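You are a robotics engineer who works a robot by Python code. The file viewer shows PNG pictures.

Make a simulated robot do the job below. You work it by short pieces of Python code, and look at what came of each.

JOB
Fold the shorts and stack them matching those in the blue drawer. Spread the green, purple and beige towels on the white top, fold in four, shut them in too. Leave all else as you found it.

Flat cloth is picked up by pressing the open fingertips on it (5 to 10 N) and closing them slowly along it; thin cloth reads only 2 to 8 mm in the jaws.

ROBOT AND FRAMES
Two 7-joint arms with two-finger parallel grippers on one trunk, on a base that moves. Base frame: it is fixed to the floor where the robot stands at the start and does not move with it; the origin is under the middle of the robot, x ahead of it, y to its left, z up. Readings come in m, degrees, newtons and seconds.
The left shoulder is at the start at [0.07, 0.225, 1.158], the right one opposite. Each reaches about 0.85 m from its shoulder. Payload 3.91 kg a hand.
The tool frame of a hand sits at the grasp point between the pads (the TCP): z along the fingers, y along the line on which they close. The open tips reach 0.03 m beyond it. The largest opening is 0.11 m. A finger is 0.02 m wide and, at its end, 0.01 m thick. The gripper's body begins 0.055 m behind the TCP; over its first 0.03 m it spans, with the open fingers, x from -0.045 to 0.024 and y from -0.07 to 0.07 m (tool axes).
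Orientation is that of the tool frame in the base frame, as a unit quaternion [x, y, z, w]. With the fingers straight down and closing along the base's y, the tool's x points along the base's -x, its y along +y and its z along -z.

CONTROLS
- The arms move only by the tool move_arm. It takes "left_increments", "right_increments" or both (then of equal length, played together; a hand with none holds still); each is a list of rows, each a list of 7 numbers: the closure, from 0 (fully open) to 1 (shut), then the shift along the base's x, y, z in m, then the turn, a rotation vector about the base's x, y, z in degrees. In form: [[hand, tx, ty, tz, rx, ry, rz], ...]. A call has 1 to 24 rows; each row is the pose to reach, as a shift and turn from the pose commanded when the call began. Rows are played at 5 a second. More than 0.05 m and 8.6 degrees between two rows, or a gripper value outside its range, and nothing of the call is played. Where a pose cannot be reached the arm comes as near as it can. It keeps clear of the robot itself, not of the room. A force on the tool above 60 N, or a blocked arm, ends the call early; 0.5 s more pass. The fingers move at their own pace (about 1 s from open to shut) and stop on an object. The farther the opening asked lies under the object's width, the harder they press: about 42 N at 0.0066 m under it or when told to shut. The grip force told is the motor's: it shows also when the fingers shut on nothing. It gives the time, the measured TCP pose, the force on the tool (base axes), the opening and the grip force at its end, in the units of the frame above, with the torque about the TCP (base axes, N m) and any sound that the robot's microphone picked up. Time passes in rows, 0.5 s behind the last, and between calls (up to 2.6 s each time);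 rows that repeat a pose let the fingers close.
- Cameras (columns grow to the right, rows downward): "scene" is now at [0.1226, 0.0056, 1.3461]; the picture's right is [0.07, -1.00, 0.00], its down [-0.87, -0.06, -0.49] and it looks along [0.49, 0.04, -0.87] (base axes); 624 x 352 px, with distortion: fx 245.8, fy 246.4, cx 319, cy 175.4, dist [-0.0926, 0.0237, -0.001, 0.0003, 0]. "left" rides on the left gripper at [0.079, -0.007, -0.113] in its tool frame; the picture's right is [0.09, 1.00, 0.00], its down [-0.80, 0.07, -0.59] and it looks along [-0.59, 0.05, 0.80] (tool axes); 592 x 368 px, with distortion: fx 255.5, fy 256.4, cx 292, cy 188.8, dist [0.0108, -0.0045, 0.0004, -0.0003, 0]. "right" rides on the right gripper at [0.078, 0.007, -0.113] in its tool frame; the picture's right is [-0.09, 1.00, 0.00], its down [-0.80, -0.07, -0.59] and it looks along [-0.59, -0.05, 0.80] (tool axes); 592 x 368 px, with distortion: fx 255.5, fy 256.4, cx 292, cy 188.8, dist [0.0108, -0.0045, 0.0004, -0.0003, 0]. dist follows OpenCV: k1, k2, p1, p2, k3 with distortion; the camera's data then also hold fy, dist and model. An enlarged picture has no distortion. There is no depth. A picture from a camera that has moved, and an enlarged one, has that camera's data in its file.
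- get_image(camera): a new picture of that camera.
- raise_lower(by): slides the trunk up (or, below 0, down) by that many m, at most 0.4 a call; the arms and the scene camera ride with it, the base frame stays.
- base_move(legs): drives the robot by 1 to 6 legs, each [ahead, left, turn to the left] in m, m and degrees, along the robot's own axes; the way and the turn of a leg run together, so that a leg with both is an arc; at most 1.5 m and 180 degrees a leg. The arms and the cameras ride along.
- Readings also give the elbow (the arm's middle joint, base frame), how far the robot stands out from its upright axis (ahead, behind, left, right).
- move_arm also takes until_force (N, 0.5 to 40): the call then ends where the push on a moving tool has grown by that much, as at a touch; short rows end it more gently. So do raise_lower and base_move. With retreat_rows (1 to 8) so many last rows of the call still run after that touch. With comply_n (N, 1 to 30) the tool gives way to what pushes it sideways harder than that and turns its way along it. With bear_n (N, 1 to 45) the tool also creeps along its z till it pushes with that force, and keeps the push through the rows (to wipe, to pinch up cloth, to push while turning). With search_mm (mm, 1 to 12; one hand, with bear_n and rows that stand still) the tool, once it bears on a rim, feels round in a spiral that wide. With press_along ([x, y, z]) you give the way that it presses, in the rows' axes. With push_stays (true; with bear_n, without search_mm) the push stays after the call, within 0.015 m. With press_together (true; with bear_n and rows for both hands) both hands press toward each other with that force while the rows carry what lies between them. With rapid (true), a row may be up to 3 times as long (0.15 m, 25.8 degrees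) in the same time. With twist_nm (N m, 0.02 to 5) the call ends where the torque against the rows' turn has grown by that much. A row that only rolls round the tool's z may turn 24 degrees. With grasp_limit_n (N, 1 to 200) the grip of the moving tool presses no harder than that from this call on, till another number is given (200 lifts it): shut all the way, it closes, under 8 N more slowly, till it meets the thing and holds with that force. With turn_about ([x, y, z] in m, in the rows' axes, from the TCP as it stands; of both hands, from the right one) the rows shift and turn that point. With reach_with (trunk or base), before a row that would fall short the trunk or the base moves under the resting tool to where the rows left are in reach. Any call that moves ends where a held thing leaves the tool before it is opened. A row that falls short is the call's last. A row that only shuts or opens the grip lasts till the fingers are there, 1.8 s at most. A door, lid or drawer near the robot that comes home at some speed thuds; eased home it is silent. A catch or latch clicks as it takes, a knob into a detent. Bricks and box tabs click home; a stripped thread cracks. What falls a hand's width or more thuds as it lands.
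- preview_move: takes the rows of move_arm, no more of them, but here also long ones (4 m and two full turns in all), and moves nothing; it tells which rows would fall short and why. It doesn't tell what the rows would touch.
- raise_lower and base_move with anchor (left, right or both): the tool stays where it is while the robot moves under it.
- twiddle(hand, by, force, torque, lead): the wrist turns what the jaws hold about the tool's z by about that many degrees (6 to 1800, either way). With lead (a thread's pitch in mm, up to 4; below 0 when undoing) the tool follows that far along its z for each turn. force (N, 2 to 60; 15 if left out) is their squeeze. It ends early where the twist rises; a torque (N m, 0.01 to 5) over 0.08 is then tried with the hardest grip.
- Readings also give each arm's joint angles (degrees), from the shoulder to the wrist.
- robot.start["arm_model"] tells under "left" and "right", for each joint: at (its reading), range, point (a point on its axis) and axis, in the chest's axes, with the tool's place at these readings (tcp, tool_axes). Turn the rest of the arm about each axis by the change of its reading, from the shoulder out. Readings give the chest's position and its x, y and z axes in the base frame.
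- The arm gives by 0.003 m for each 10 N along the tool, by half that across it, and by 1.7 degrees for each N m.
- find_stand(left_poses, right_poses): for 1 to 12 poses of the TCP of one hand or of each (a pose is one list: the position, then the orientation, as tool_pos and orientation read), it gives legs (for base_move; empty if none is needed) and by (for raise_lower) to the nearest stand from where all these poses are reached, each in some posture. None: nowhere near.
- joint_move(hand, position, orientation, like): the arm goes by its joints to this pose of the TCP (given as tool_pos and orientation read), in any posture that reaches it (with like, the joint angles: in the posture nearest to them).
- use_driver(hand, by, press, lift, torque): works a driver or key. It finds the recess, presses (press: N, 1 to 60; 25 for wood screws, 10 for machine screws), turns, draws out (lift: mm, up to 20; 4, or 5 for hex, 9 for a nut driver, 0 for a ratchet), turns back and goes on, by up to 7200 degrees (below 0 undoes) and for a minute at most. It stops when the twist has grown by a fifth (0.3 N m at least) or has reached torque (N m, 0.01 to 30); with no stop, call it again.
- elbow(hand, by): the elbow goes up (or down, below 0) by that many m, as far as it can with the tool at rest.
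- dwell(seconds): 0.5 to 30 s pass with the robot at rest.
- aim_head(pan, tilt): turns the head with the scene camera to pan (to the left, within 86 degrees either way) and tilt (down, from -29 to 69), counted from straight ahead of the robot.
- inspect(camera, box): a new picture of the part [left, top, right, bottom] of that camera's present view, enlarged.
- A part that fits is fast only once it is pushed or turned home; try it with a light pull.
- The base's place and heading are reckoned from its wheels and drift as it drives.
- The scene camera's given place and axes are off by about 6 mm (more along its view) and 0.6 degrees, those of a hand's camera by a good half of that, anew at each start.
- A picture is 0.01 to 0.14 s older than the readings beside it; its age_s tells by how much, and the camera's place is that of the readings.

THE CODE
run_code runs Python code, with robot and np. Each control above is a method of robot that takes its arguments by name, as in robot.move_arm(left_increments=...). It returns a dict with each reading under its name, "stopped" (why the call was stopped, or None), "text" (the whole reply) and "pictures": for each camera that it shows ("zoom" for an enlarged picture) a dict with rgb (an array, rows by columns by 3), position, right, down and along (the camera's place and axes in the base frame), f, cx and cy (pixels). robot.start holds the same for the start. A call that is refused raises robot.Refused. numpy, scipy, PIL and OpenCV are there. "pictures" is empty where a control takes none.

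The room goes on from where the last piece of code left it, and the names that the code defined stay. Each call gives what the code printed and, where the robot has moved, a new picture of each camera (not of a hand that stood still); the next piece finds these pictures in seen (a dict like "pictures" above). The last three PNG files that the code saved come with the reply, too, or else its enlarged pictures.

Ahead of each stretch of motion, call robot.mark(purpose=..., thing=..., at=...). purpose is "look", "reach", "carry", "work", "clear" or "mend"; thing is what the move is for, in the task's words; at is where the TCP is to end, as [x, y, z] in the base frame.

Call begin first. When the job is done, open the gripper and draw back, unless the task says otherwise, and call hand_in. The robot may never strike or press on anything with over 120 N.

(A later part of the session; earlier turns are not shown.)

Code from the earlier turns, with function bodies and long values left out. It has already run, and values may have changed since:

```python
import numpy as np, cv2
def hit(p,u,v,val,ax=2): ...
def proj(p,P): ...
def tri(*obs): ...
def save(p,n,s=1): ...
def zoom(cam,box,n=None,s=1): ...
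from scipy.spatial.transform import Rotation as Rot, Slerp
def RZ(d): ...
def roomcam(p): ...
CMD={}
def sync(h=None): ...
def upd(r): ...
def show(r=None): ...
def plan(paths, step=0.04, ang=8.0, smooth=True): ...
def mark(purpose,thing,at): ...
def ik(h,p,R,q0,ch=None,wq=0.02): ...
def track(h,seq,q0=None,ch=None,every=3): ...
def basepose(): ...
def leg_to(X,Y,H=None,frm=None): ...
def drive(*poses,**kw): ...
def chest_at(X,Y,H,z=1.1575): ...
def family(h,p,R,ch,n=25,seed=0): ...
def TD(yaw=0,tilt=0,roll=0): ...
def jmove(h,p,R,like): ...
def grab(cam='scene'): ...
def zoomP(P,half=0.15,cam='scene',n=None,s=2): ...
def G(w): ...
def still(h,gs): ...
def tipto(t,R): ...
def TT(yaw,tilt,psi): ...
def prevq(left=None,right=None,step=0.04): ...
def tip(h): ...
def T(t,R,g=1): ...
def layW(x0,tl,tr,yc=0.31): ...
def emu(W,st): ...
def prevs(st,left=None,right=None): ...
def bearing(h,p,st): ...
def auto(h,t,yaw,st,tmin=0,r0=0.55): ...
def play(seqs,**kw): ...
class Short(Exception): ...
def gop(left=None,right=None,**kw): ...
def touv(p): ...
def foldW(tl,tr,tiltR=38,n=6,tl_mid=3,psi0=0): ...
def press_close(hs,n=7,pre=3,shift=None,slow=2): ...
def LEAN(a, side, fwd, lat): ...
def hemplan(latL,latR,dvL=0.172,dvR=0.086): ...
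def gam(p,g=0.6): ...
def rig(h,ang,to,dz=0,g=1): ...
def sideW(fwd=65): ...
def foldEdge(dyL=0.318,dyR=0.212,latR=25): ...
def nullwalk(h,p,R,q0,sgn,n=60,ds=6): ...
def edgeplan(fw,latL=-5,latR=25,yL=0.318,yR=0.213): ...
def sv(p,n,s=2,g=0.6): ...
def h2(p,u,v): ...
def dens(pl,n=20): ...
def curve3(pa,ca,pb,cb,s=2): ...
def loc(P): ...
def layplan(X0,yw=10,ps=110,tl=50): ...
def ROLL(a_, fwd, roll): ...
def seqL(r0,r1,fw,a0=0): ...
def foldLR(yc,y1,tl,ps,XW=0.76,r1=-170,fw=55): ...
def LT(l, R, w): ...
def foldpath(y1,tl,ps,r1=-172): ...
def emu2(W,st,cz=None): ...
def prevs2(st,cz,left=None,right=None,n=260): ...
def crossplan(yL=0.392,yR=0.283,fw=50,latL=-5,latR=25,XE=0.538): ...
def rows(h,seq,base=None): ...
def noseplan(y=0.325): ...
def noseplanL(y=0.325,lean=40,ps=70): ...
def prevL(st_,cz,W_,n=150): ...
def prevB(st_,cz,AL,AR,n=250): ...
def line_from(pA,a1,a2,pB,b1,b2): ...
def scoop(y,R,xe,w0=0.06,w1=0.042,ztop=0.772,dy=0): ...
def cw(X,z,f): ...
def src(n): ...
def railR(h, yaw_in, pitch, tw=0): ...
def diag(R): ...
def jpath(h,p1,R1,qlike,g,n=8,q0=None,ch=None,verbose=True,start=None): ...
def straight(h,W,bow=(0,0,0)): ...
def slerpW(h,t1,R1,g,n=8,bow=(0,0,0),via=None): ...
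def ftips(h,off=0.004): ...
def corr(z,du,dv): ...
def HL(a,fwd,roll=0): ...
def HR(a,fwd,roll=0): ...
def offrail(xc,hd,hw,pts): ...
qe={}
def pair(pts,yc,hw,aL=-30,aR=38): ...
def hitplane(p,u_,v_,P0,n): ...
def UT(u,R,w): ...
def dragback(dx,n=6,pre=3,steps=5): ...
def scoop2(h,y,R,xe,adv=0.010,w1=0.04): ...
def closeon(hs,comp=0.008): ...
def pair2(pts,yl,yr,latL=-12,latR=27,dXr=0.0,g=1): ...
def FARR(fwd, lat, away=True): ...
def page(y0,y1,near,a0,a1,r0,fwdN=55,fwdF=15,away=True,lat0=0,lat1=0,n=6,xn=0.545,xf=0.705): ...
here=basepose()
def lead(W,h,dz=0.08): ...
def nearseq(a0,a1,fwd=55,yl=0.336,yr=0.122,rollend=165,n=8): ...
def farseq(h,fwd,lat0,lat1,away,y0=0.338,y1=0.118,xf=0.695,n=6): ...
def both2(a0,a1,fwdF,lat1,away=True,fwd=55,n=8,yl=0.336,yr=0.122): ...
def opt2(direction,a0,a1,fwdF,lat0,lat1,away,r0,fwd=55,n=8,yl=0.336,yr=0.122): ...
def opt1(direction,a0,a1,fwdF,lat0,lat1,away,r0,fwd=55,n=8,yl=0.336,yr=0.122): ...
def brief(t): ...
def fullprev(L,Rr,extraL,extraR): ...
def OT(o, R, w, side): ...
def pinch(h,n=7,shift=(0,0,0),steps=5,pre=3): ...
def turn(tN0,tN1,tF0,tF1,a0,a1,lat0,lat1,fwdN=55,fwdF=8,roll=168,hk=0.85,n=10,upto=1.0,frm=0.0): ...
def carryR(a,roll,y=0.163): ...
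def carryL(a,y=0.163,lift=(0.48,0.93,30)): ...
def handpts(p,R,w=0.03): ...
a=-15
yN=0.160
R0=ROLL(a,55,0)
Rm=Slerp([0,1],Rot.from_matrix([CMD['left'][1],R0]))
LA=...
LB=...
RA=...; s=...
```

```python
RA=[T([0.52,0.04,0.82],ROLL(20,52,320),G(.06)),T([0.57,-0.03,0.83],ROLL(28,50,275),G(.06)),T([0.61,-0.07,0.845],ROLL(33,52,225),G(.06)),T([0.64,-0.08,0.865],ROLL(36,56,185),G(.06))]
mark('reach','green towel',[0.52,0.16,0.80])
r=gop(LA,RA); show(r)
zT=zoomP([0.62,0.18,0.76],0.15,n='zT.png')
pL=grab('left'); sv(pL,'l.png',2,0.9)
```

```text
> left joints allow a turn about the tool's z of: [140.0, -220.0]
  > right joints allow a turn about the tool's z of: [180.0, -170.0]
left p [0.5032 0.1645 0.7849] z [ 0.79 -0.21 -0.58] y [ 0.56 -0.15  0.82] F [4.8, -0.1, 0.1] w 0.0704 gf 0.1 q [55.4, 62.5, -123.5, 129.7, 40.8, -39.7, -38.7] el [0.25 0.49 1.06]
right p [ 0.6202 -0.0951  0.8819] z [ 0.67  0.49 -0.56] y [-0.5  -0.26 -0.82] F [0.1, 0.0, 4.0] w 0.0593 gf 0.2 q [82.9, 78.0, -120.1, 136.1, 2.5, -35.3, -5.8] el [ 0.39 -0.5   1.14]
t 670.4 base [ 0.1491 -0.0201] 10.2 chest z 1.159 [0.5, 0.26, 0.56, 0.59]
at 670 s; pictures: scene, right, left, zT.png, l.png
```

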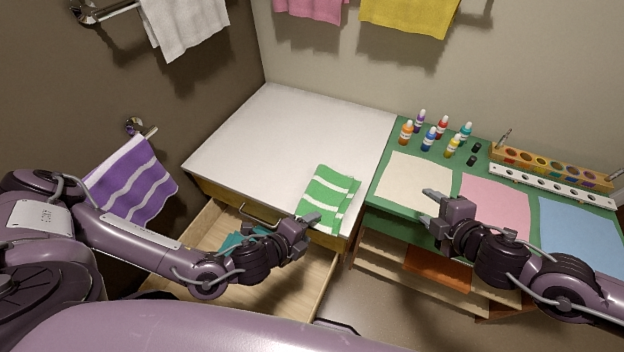

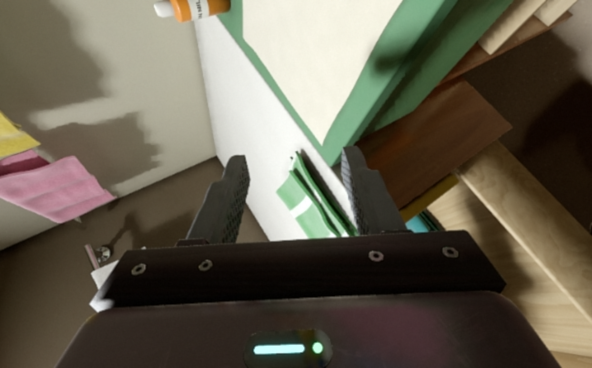

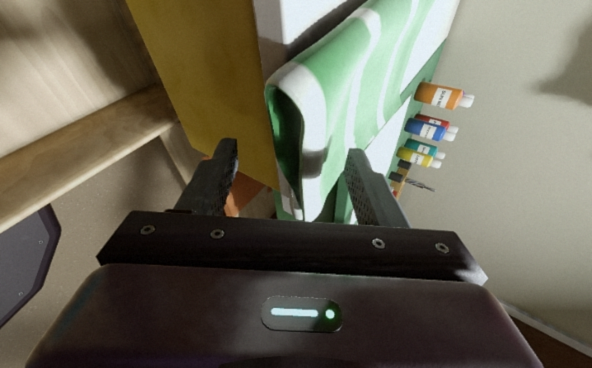

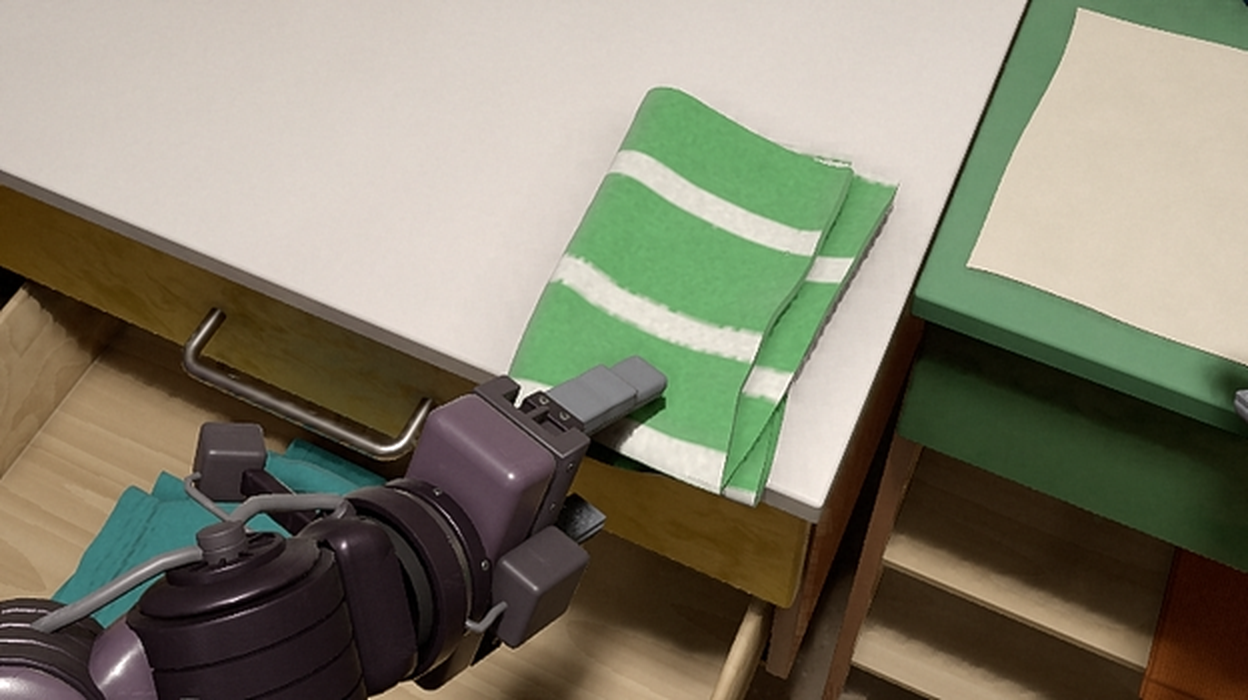

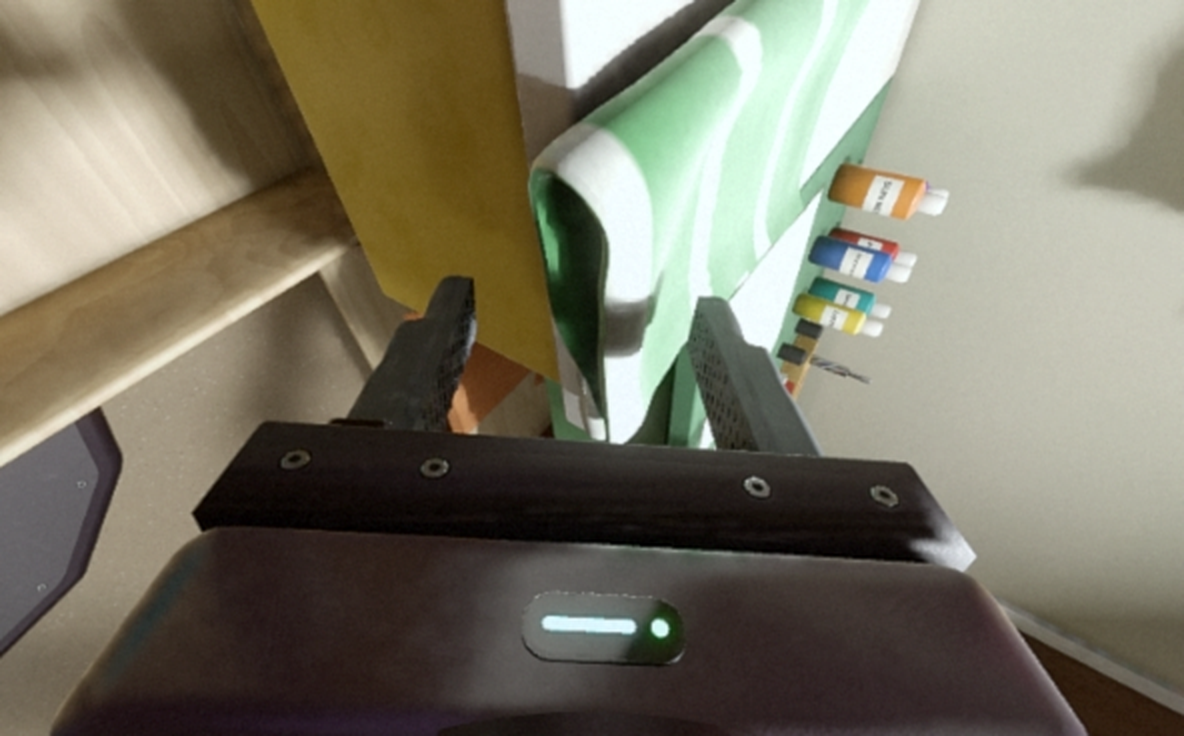

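```python
L=[LT([0.527,yN+0.001,0.740],R0,0.066),LT([0.532,yN,0.750],R0,0.062),LT([0.533,yN,0.769],R0,0.056),LT([0.541,yN-0.002,0.772],R0,0.052)]
r=gop(L,None,step=0.012)
r=closeon(['left'],0.013); show(r)
print(np.round(ftips('left',0),4))
zl=roomcam(zoom('left',(196,60,396,220),'zl.png',2))
zT=zoomP([0.62,0.18,0.76],0.15,n='zT.png')
```

```text
> left joints allow a turn about the tool's z of: [150.0, -210.0]
left p [0.5244 0.1606 0.7973] z [ 0.79 -0.21 -0.58] y [ 0.56 -0.15  0.82] F [5.1, 0.8, -0.5] w 0.009 gf 37.2 q [57.6, 62.2, -119.6, 129.6, 33.8, -42.3, -33.8] el [0.26 0.49 1.07]
right p [ 0.6201 -0.0945  0.8813] z [ 0.67  0.49 -0.56] y [-0.5  -0.26 -0.82] F [0.6, 0.2, 3.9] w 0.0593 gf 0.1 q [82.9, 77.8, -120.2, 136.0, 2.6, -35.4, -5.8] el [ 0.39 -0.5   1.14]
t 673.8 base [ 0.1491 -0.0201] 10.2 chest z 1.159 [0.5, 0.26, 0.56, 0.59]
[[0.5456 0.1549 0.7763]
 [0.5506 0.1536 0.7837]]
at 674 s; pictures: scene, left, zl.png, zT.png
```

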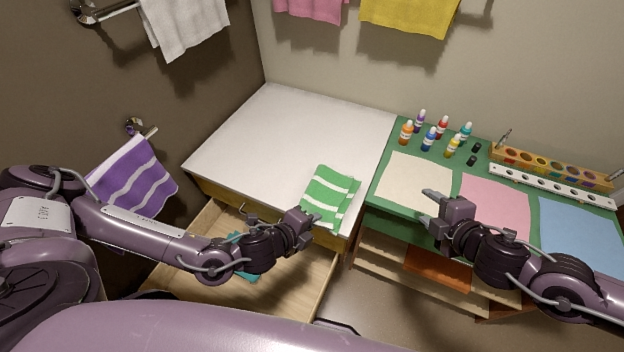

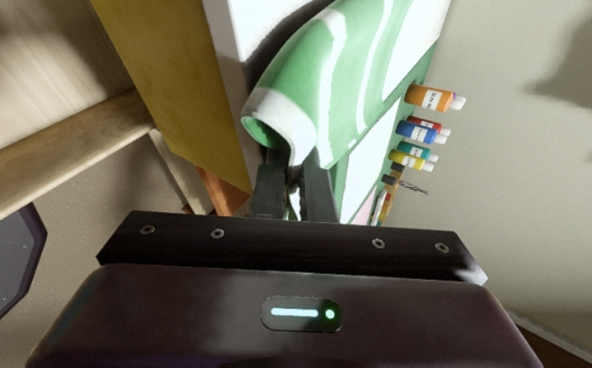

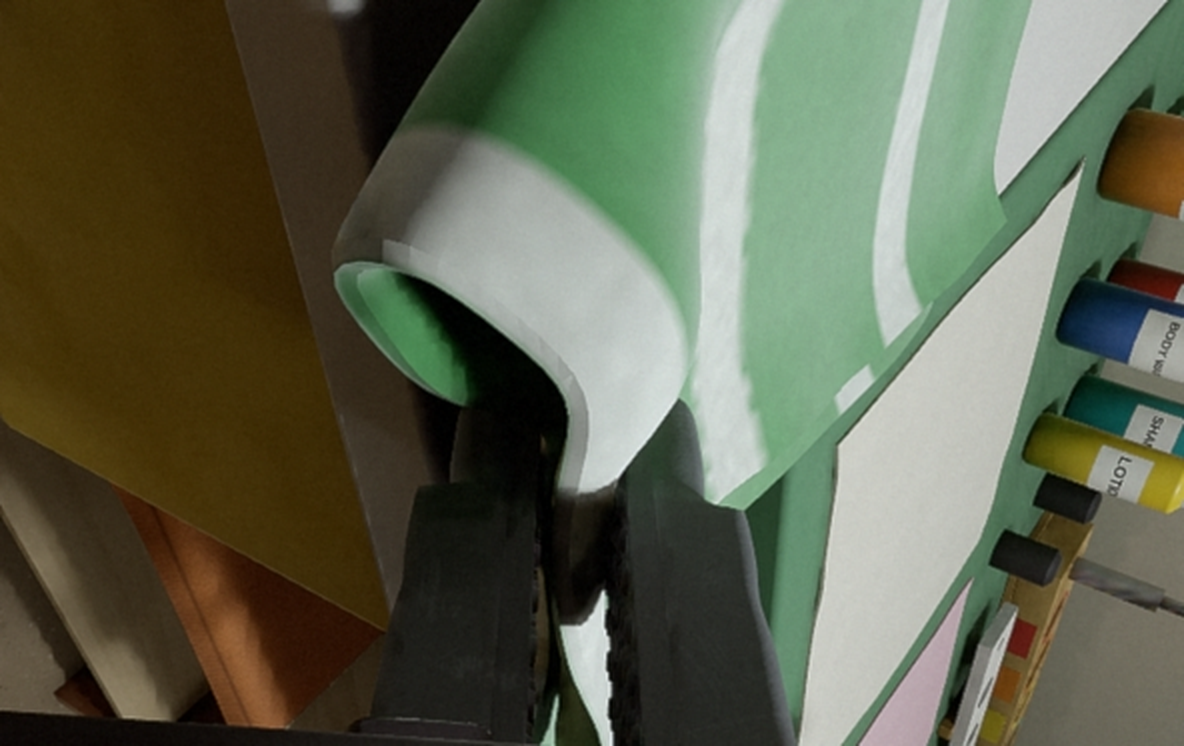

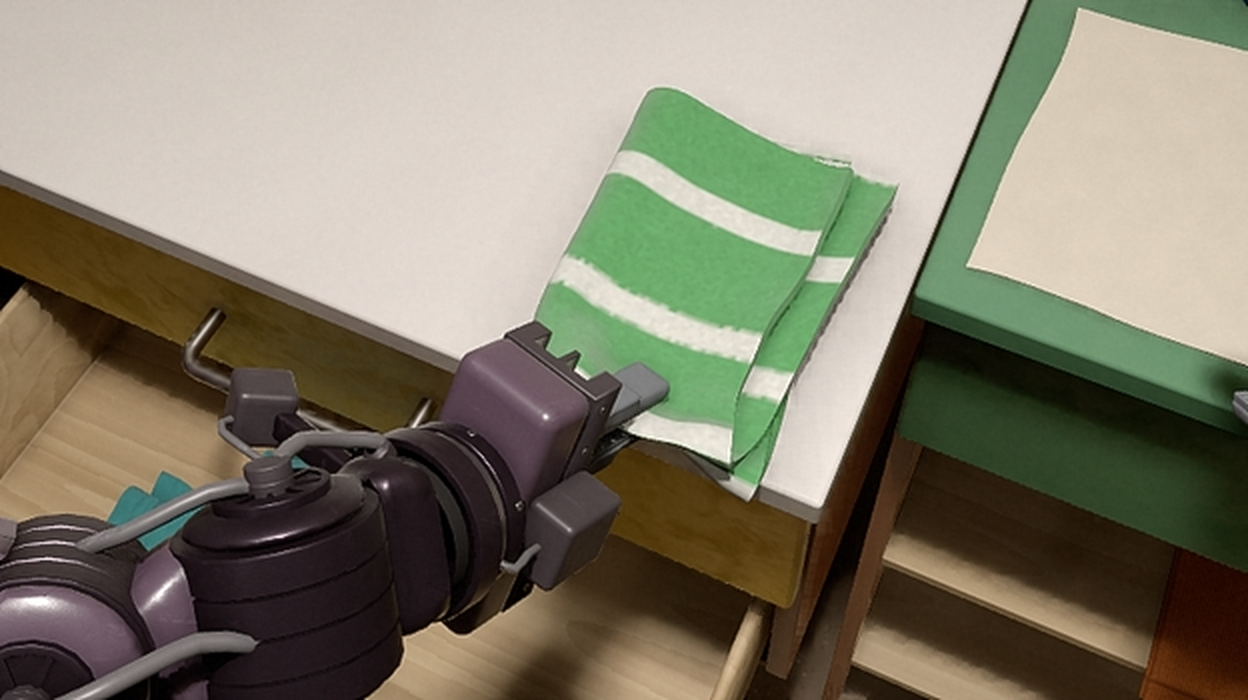

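```python
mark('carry','green towel',[0.31,0.195,0.48])
LB=[T([0.54,0.175,0.82],ROLL(a,44,0),1),T([0.525,0.24,0.88],ROLL(a-3,30,0),1),T([0.505,0.30,0.925],ROLL(a-6,22,0),1),T([0.475,0.335,0.93],ROLL(a-6,22,0),1),T([0.455,0.31,0.84],ROLL(a-3,24,0),1),T([0.47,0.23,0.73],ROLL(a,30,0),1),T([0.50,0.195,0.665],ROLL(a,33,0),1)]
s=plan({'left':LB},0.032); print(len(s['left']), robot.preview_move(left_increments=rows('left',s['left'][:24]))['text'][:300])
r=gop(LB,None,step=0.032); show(r)
p=grab('scene'); save(p,'s.png',2)
pL=grab('left'); sv(pL,'l.png',2,0.9)
```

```text
18 every row is in reach
  > left joints allow a turn about the tool's z of: [180.0, -190.0]
left p [0.4845 0.1973 0.6873] z [ 0.52 -0.14 -0.84] y [ 0.81 -0.22  0.54] F [2.5, 0.5, -0.8] w 0.0089 gf 36.0 q [63.3, 59.0, -123.2, 119.3, 0.6, -42.1, -5.4] el [0.28 0.48 1.07]
right p [ 0.6201 -0.0945  0.8813] z [ 0.67  0.49 -0.56] y [-0.5  -0.26 -0.82] F [4.3, -2.0, 4.6] w 0.0593 gf 0.0 q [82.9, 77.9, -120.1, 136.1, 2.6, -35.4, -5.7] el [ 0.39 -0.5   1.14]
t 678.8 base [ 0.1491 -0.0201] 10.2 chest z 1.1587 [0.5, 0.26, 0.55, 0.59]
at 679 s; pictures: scene, left, s.png, l.png
```

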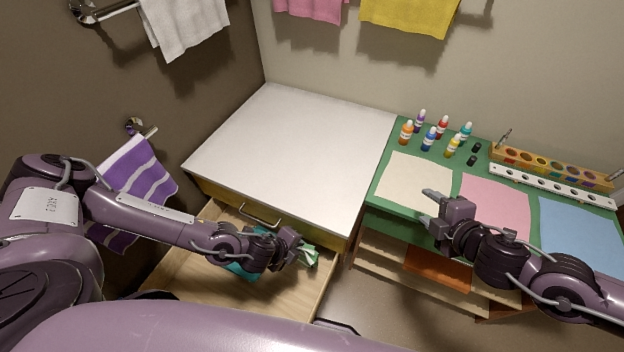

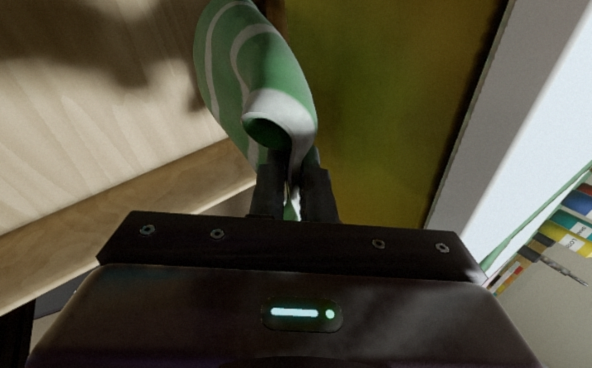

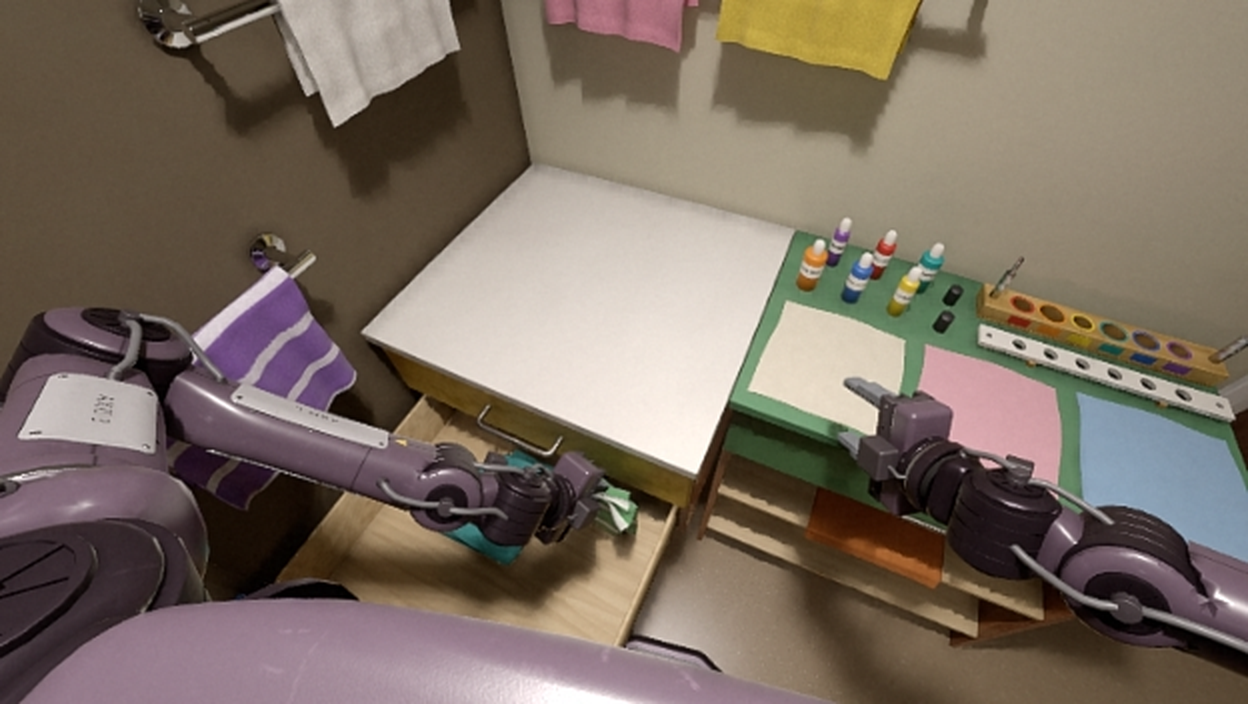

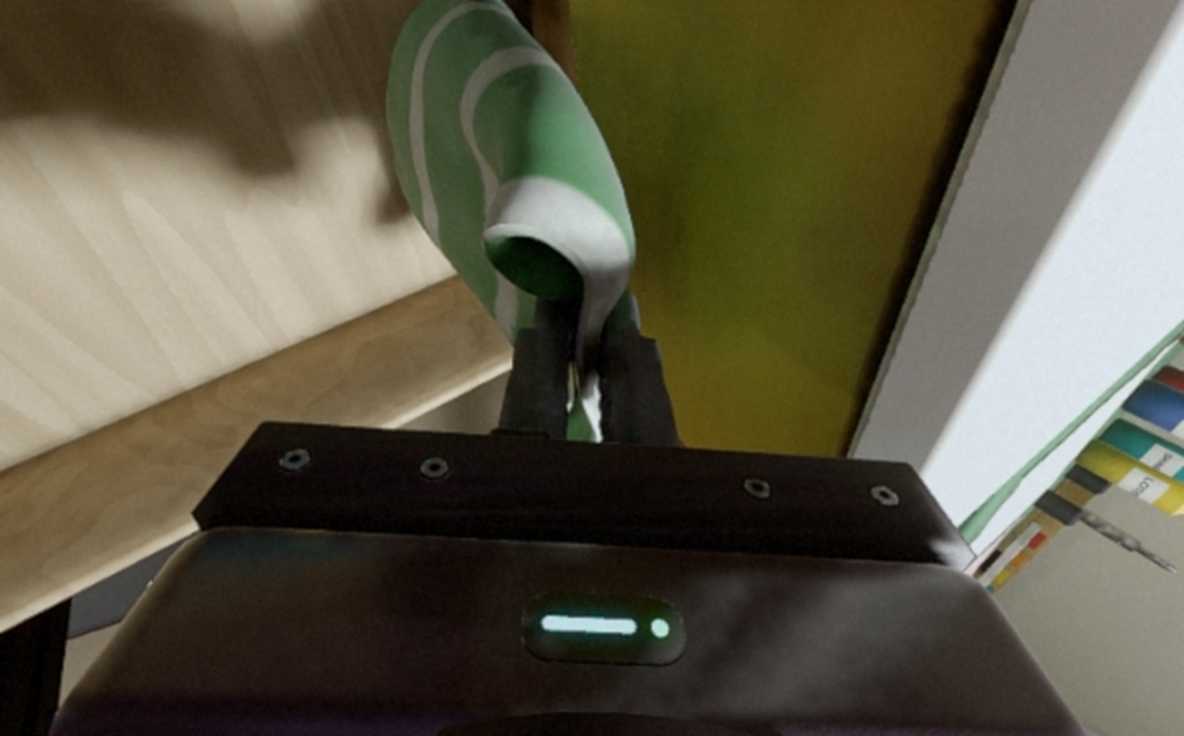

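```python
LB=[T([0.503,0.195,0.64],ROLL(a,35,0),1),T([0.445,0.195,0.595],ROLL(a,38,0),1),T([0.38,0.195,0.53],ROLL(a,42,0),1),T([0.318,0.195,0.463],ROLL(a,45,0),1)]
r=gop(LB,None,step=[0.015,0.028,0.03,0.025]); show(r)
mark('clear','green towel',[0.27,0.2,0.56])
r=play({'left':still('left',[G(0.028)])})
L=[T([0.295,0.2,0.470],ROLL(a,42,0),G(0.035)),T([0.278,0.205,0.49],ROLL(a,34,0),G(0.04)),T([0.28,0.22,0.58],ROLL(a,30,0),G(0.04))]
for p_,R_,g_ in L:
    P=handpts(p_,R_); print(P[P[:,2]<0.59][:,0].min().round(3))
r=gop(L,None,step=[0.012,0.015,0.035]); show(r)
pL=grab('left'); sv(pL,'l.png',2,0.9)
zD=roomcam(zoom('scene',(200,215,360,335),'zD.png',2))
```

```text
> left joints allow a turn about the tool's z of: [160.0, -290.0]
left p [0.2978 0.198  0.4814] z [ 0.68 -0.18 -0.71] y [ 0.68 -0.18  0.71] F [3.5, 0.2, 0.3] w 0.0088 gf 35.8 q [10.7, 36.6, -121.3, 68.2, 57.6, -17.7, -26.0] el [0.18 0.38 0.91]
right p [ 0.62   -0.0947  0.8813] z [ 0.67  0.49 -0.56] y [-0.5  -0.26 -0.82] F [1.9, 0.6, 2.9] w 0.0593 gf 0.0 q [82.9, 77.7, -120.2, 135.8, 2.6, -35.4, -5.6] el [ 0.39 -0.5   1.14]
t 682.0 base [ 0.1491 -0.0201] 10.2 chest z 1.1594 [0.5, 0.26, 0.47, 0.59]
0.133
0.137
0.256
  > left joints allow a turn about the tool's z of: [130.0, -220.0]
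left p [0.2655 0.2222 0.603 ] z [ 0.48 -0.13 -0.87] y [ 0.84 -0.23  0.5 ] F [3.8, 0.1, -0.2] w 0.0399 gf 0.0 q [19.4, 64.3, -121.2, 112.2, 45.1, -29.3, -41.9] el [0.17 0.48 1.02]
right p [ 0.6199 -0.0943  0.8814] z [ 0.67  0.49 -0.56] y [-0.5  -0.26 -0.82] F [2.3, 1.0, 3.6] w 0.0593 gf 0.1 q [82.7, 77.6, -120.3, 135.7, 2.9, -35.4, -5.9] el [ 0.39 -0.5   1.14]
t 685.3 base [ 0.1491 -0.0201] 10.2 chest z 1.1603 [0.5, 0.26, 0.56, 0.58]
at 685 s; pictures: scene, left, l.png, zD.png
```

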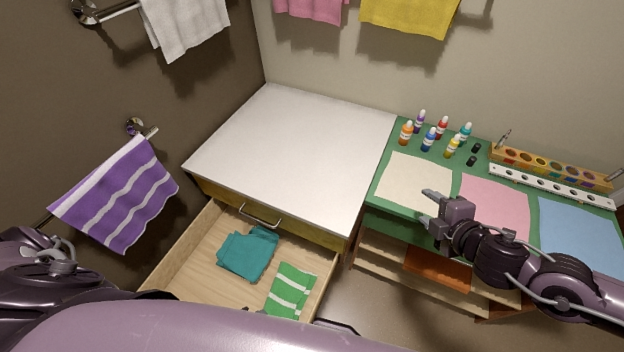

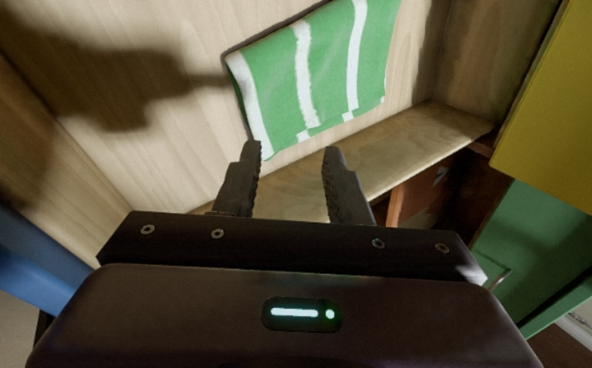

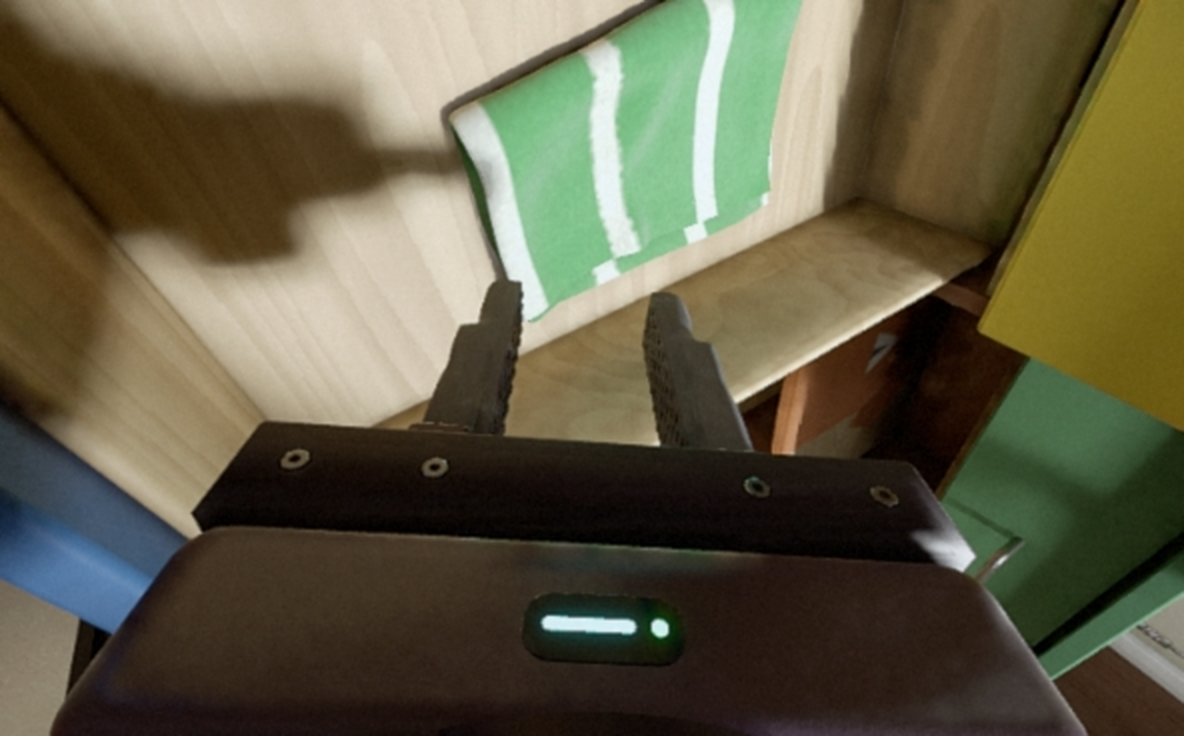

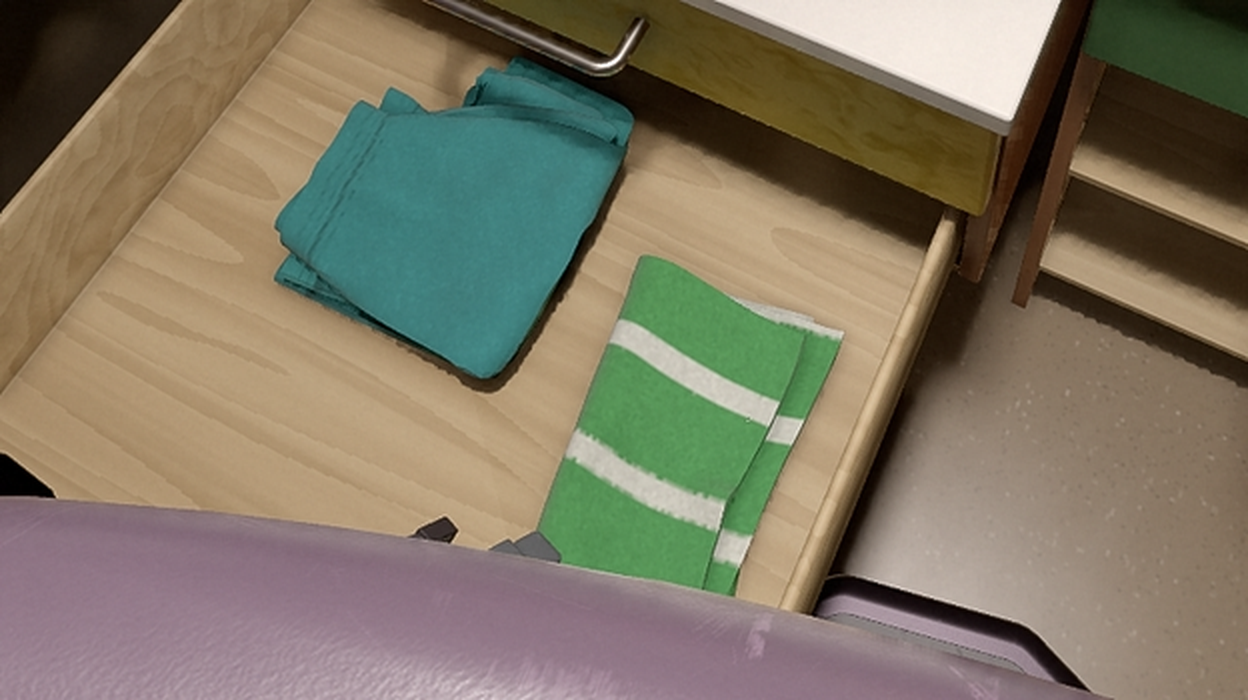

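```python
zP0=roomcam(zoom('scene',(40,120,200,265),'zP0.png',2))
mark('reach','purple towel',[0.05,0.33,0.72])
r=gop([T([0.33,0.235,0.66],ROLL(-15,45,3),G(.05)),T([0.41,0.25,0.70],ROLL(-15,62,8),G(.06))],None)
r=drive((0.165,-0.005,69)); show(r)
r=upd(robot.aim_head(pan=0,tilt=45)); sync()
p=grab('scene'); save(p,'s.png',2)
```

```text
left p [0.0396 0.3329 0.7112] z [ 0.61  0.63 -0.47] y [0.42 0.24 0.87] F [0.6, 5.4, 0.3] w 0.06 gf 0.1 q [22.3, 72.4, -116.6, 115.8, 60.3, -5.0, -53.7] el [-0.28  0.25  1.06]
right p [0.4591 0.3702 0.8814] z [-0.11  0.82 -0.56] y [-0.02 -0.56 -0.82] F [1.4, 0.7, 2.6] w 0.0593 gf 0.0 q [82.7, 77.6, -120.3, 135.8, 2.9, -35.4, -5.9] el [ 0.7  -0.03  1.14]
t 689.9 base [ 0.1676 -0.0015] 71.6 chest z 1.1603 [0.5, 0.26, 0.58, 0.58]
at 691 s; pictures: scene, right, left, zP0.png, s.png
```

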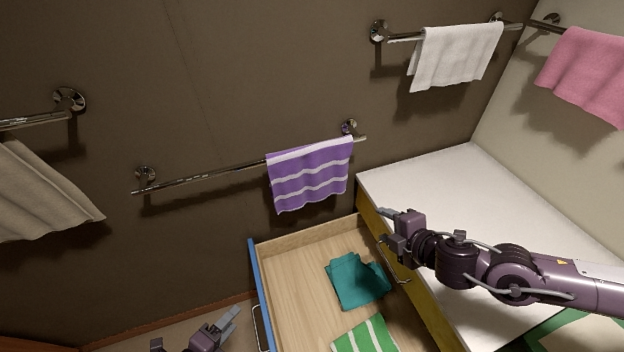

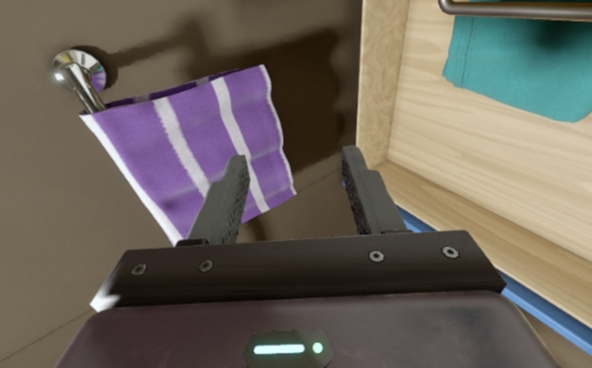

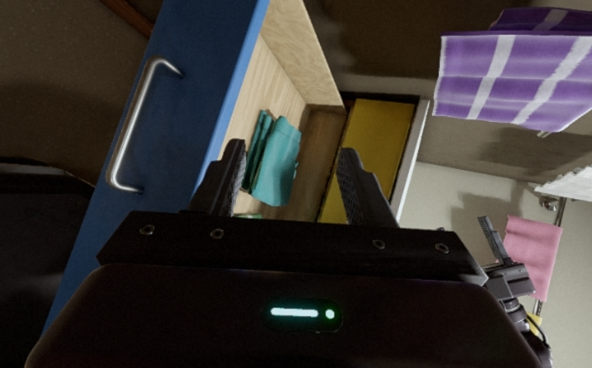

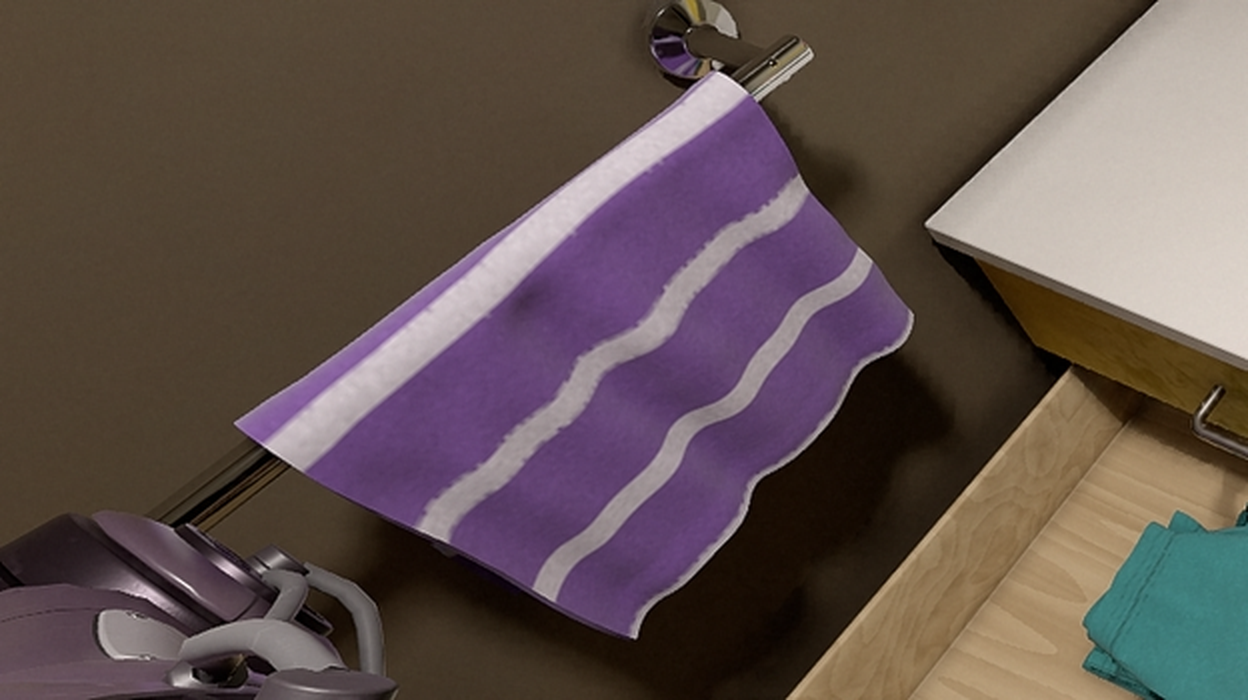

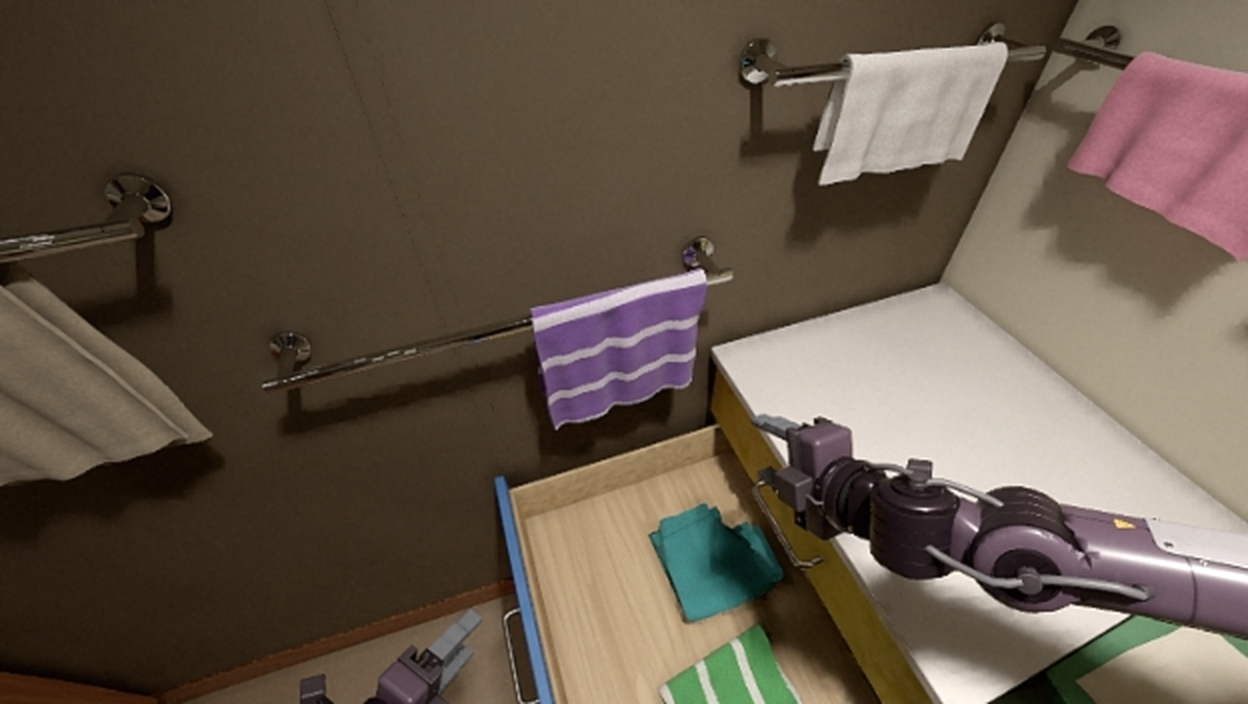

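```python
zl=roomcam(zoom('left',(400,0,592,140),'zl.png',2))
zr=roomcam(zoom('right',(60,40,330,230),'zr.png',2))
pS=grab('scene')
zG=roomcam(zoom('scene',(245,115,400,225),'zG.png',2))
for h in('left','right'): print(h,(proj(pS,ftips(h))*2).round(0))
```

```text
left [[461. 652.]
 [470. 619.]]
right [[755. 424.]
 [761. 475.]]
at 691 s; pictures: zl.png, zr.png, zG.png
```

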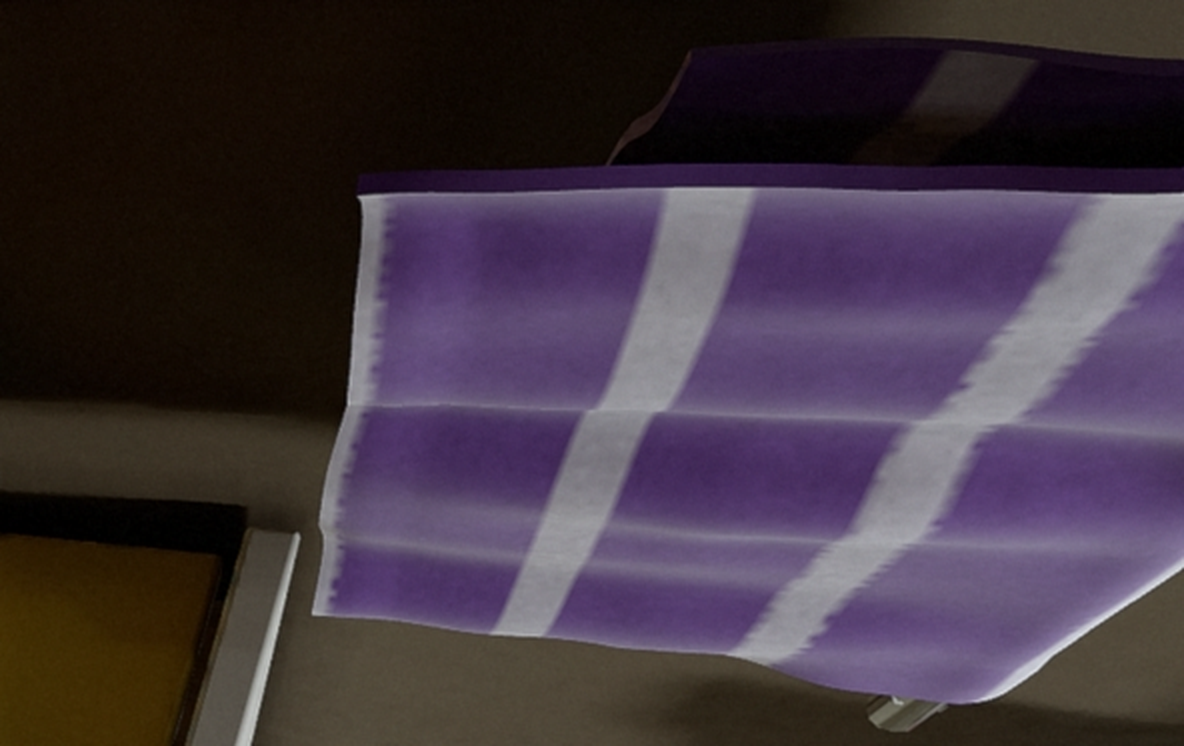

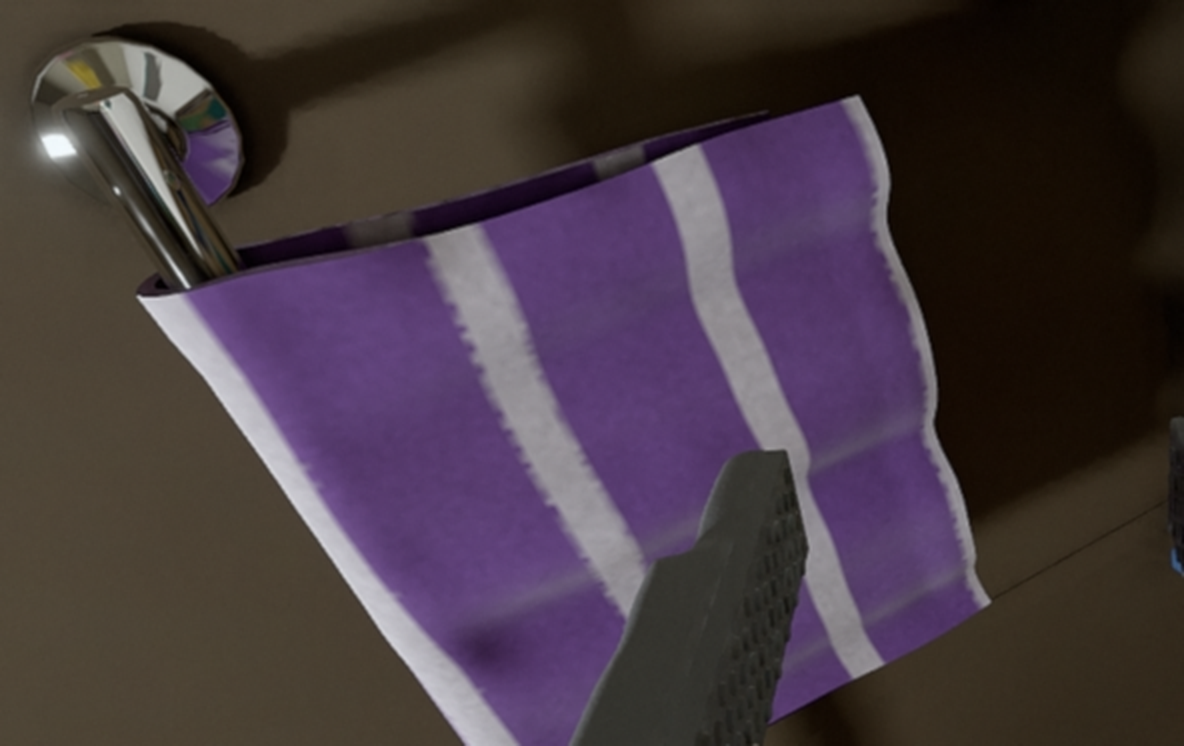

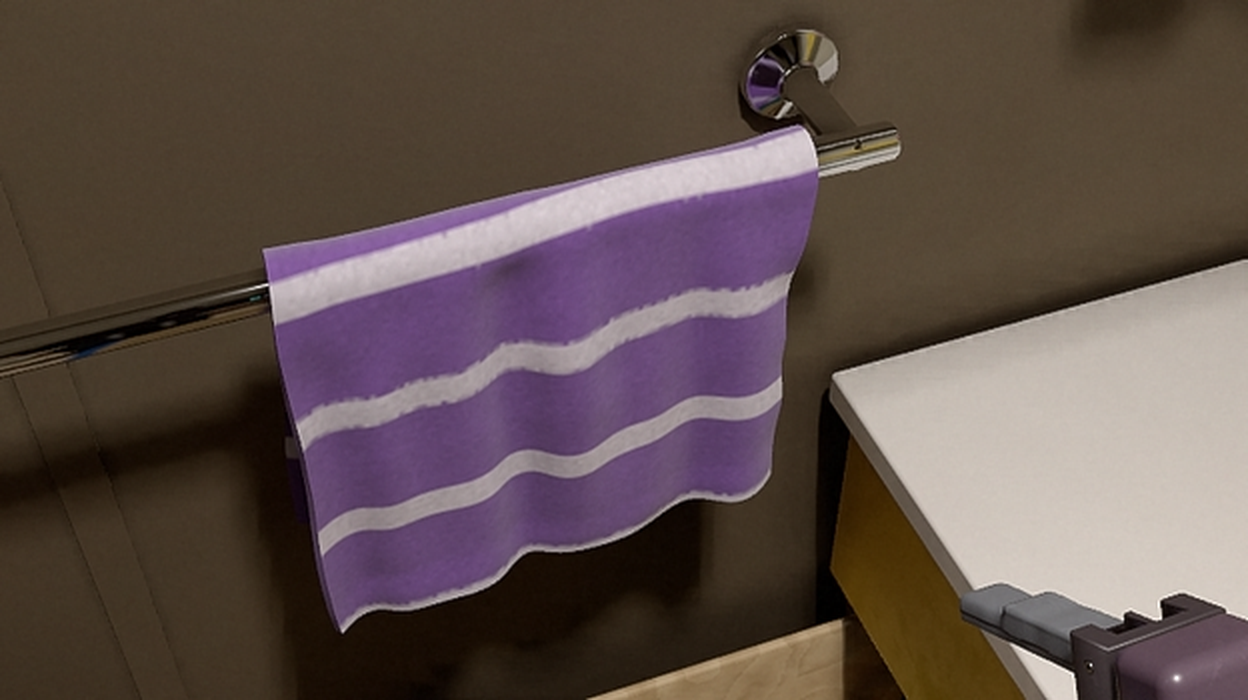

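```python
print((proj(zG,ftips('right'))*2).round(0))
cL,e=tri(h2(zl,359,190),h2(zr,991,601)); print('L',cL,e,(proj(zG,[cL])*2).round(0),'obs 342,632')
cR,e=tri(h2(zl,313,614),h2(zr,859,96)); print('R',cR,e,(proj(zG,[cR])*2).round(0),'obs 771,470')
print('L3',tri(h2(zl,359,190),h2(zr,991,601),h2(zG,342,632)))
print('R3',tri(h2(zl,313,614),h2(zr,859,96),h2(zG,771,470)))
print('top corner',hit(zG,833/2,376/2,0.76),tri(h2(zl,299,535),h2(zG,833,376)))
print('rail end',tri(h2(zr,105,95),h2(zG,895,140)),tri(h2(zr,105,95),h2(zl,880,715)))
print('back R',hit(zr,768/2,113/2,cR[1]+0.025,1),'back L',hit(zl,692/2,50/2,cL[1]+0.03,1))
print('top R',tri(h2(zr,140,297),h2(zG,810,135)))
pR=grab('right'); print('drawer wall',hit(pR,358,140,0.56))
```

```text
[[973. 617.]
 [993. 780.]]
L [0.2245 0.5743 0.7565] [0.0019366437613411104, 0.0019366437613408942] [[327. 656.]] obs 342,632
R [0.4503 0.5862 0.7723] [0.0028719332172019206, 0.0028719332172017944] [[758. 500.]] obs 771,470
L3 (array([0.2298, 0.5775, 0.7584]), [0.003926296894884586, 0.005821155961544964, 0.006724240873945514])
R3 (array([0.4558, 0.5907, 0.7751]), [0.006104964112345922, 0.006909708144551597, 0.009439689793754045])
top corner [0.5305 0.6663 0.76  ] (array([0.5324, 0.6644, 0.7577]), [0.0033488526773661157, 0.003348852677366135])
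rail end (array([0.5013, 0.6036, 0.9654]), [0.007208104953521033, 0.007208104953521074]) (array([0.498 , 0.596 , 0.9564]), [0.0038724375443697154, 0.0038724375443696065])
back R [0.4458 0.6112 0.7969] back L [0.2222 0.6043 0.8097]
top R (array([0.4582, 0.5983, 0.9826]), [0.0059737777154936994, 0.0059737777154938885])
drawer wall [0.231  0.6156 0.56  ]
at 691 s; pictures: none, as the robot has not moved
```

```python
for yi,pt in[(45,-12),(45,-18),(45,-24),(38,-18),(52,-18),(30,-18),(30,0)]:
    RR=railR('right',yi,pt)
    if RR[2,0]<0: RR=RR@RZ(180)
    d=diag(RR); tR=cR+[0,-0.002,0.013]+np.array([-0.02,0,0])
    P=handpts(tipto(tR,RR),RR,0.045); over=P[P[:,0]>0.51]
    print(yi,pt,'z',RR[:,2].round(2),'minz over top',over[:,2].min().round(3),'maxY',P[:,1].max().round(3),'cam',(tipto(tR,RR)+RR@[0.1,0,-0.12]).round(3))
```

```text
45 -12 z [-0.69  0.69 -0.21] minz over top 0.774 maxY 0.608 cam [0.505 0.48  0.912]
45 -18 z [-0.67  0.67 -0.31] minz over top 0.774 maxY 0.608 cam [0.489 0.483 0.922]
45 -24 z [-0.65  0.65 -0.41] minz over top 0.788 maxY 0.609 cam [0.474 0.487 0.931]
38 -18 z [-0.59  0.75 -0.31] minz over top 0.796 maxY 0.606 cam [0.471 0.472 0.92 ]
52 -18 z [-0.75  0.59 -0.31] minz over top 0.777 maxY 0.611 cam [0.505 0.496 0.924]
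30 -18 z [-0.48  0.82 -0.31] minz over top 0.805 maxY 0.603 cam [0.447 0.461 0.915]
30 0 z [-0.5   0.87  0.  ] minz over top 0.74 maxY 0.6 cam [0.505 0.454 0.885]
at 691 s; pictures: none, as the robot has not moved
```

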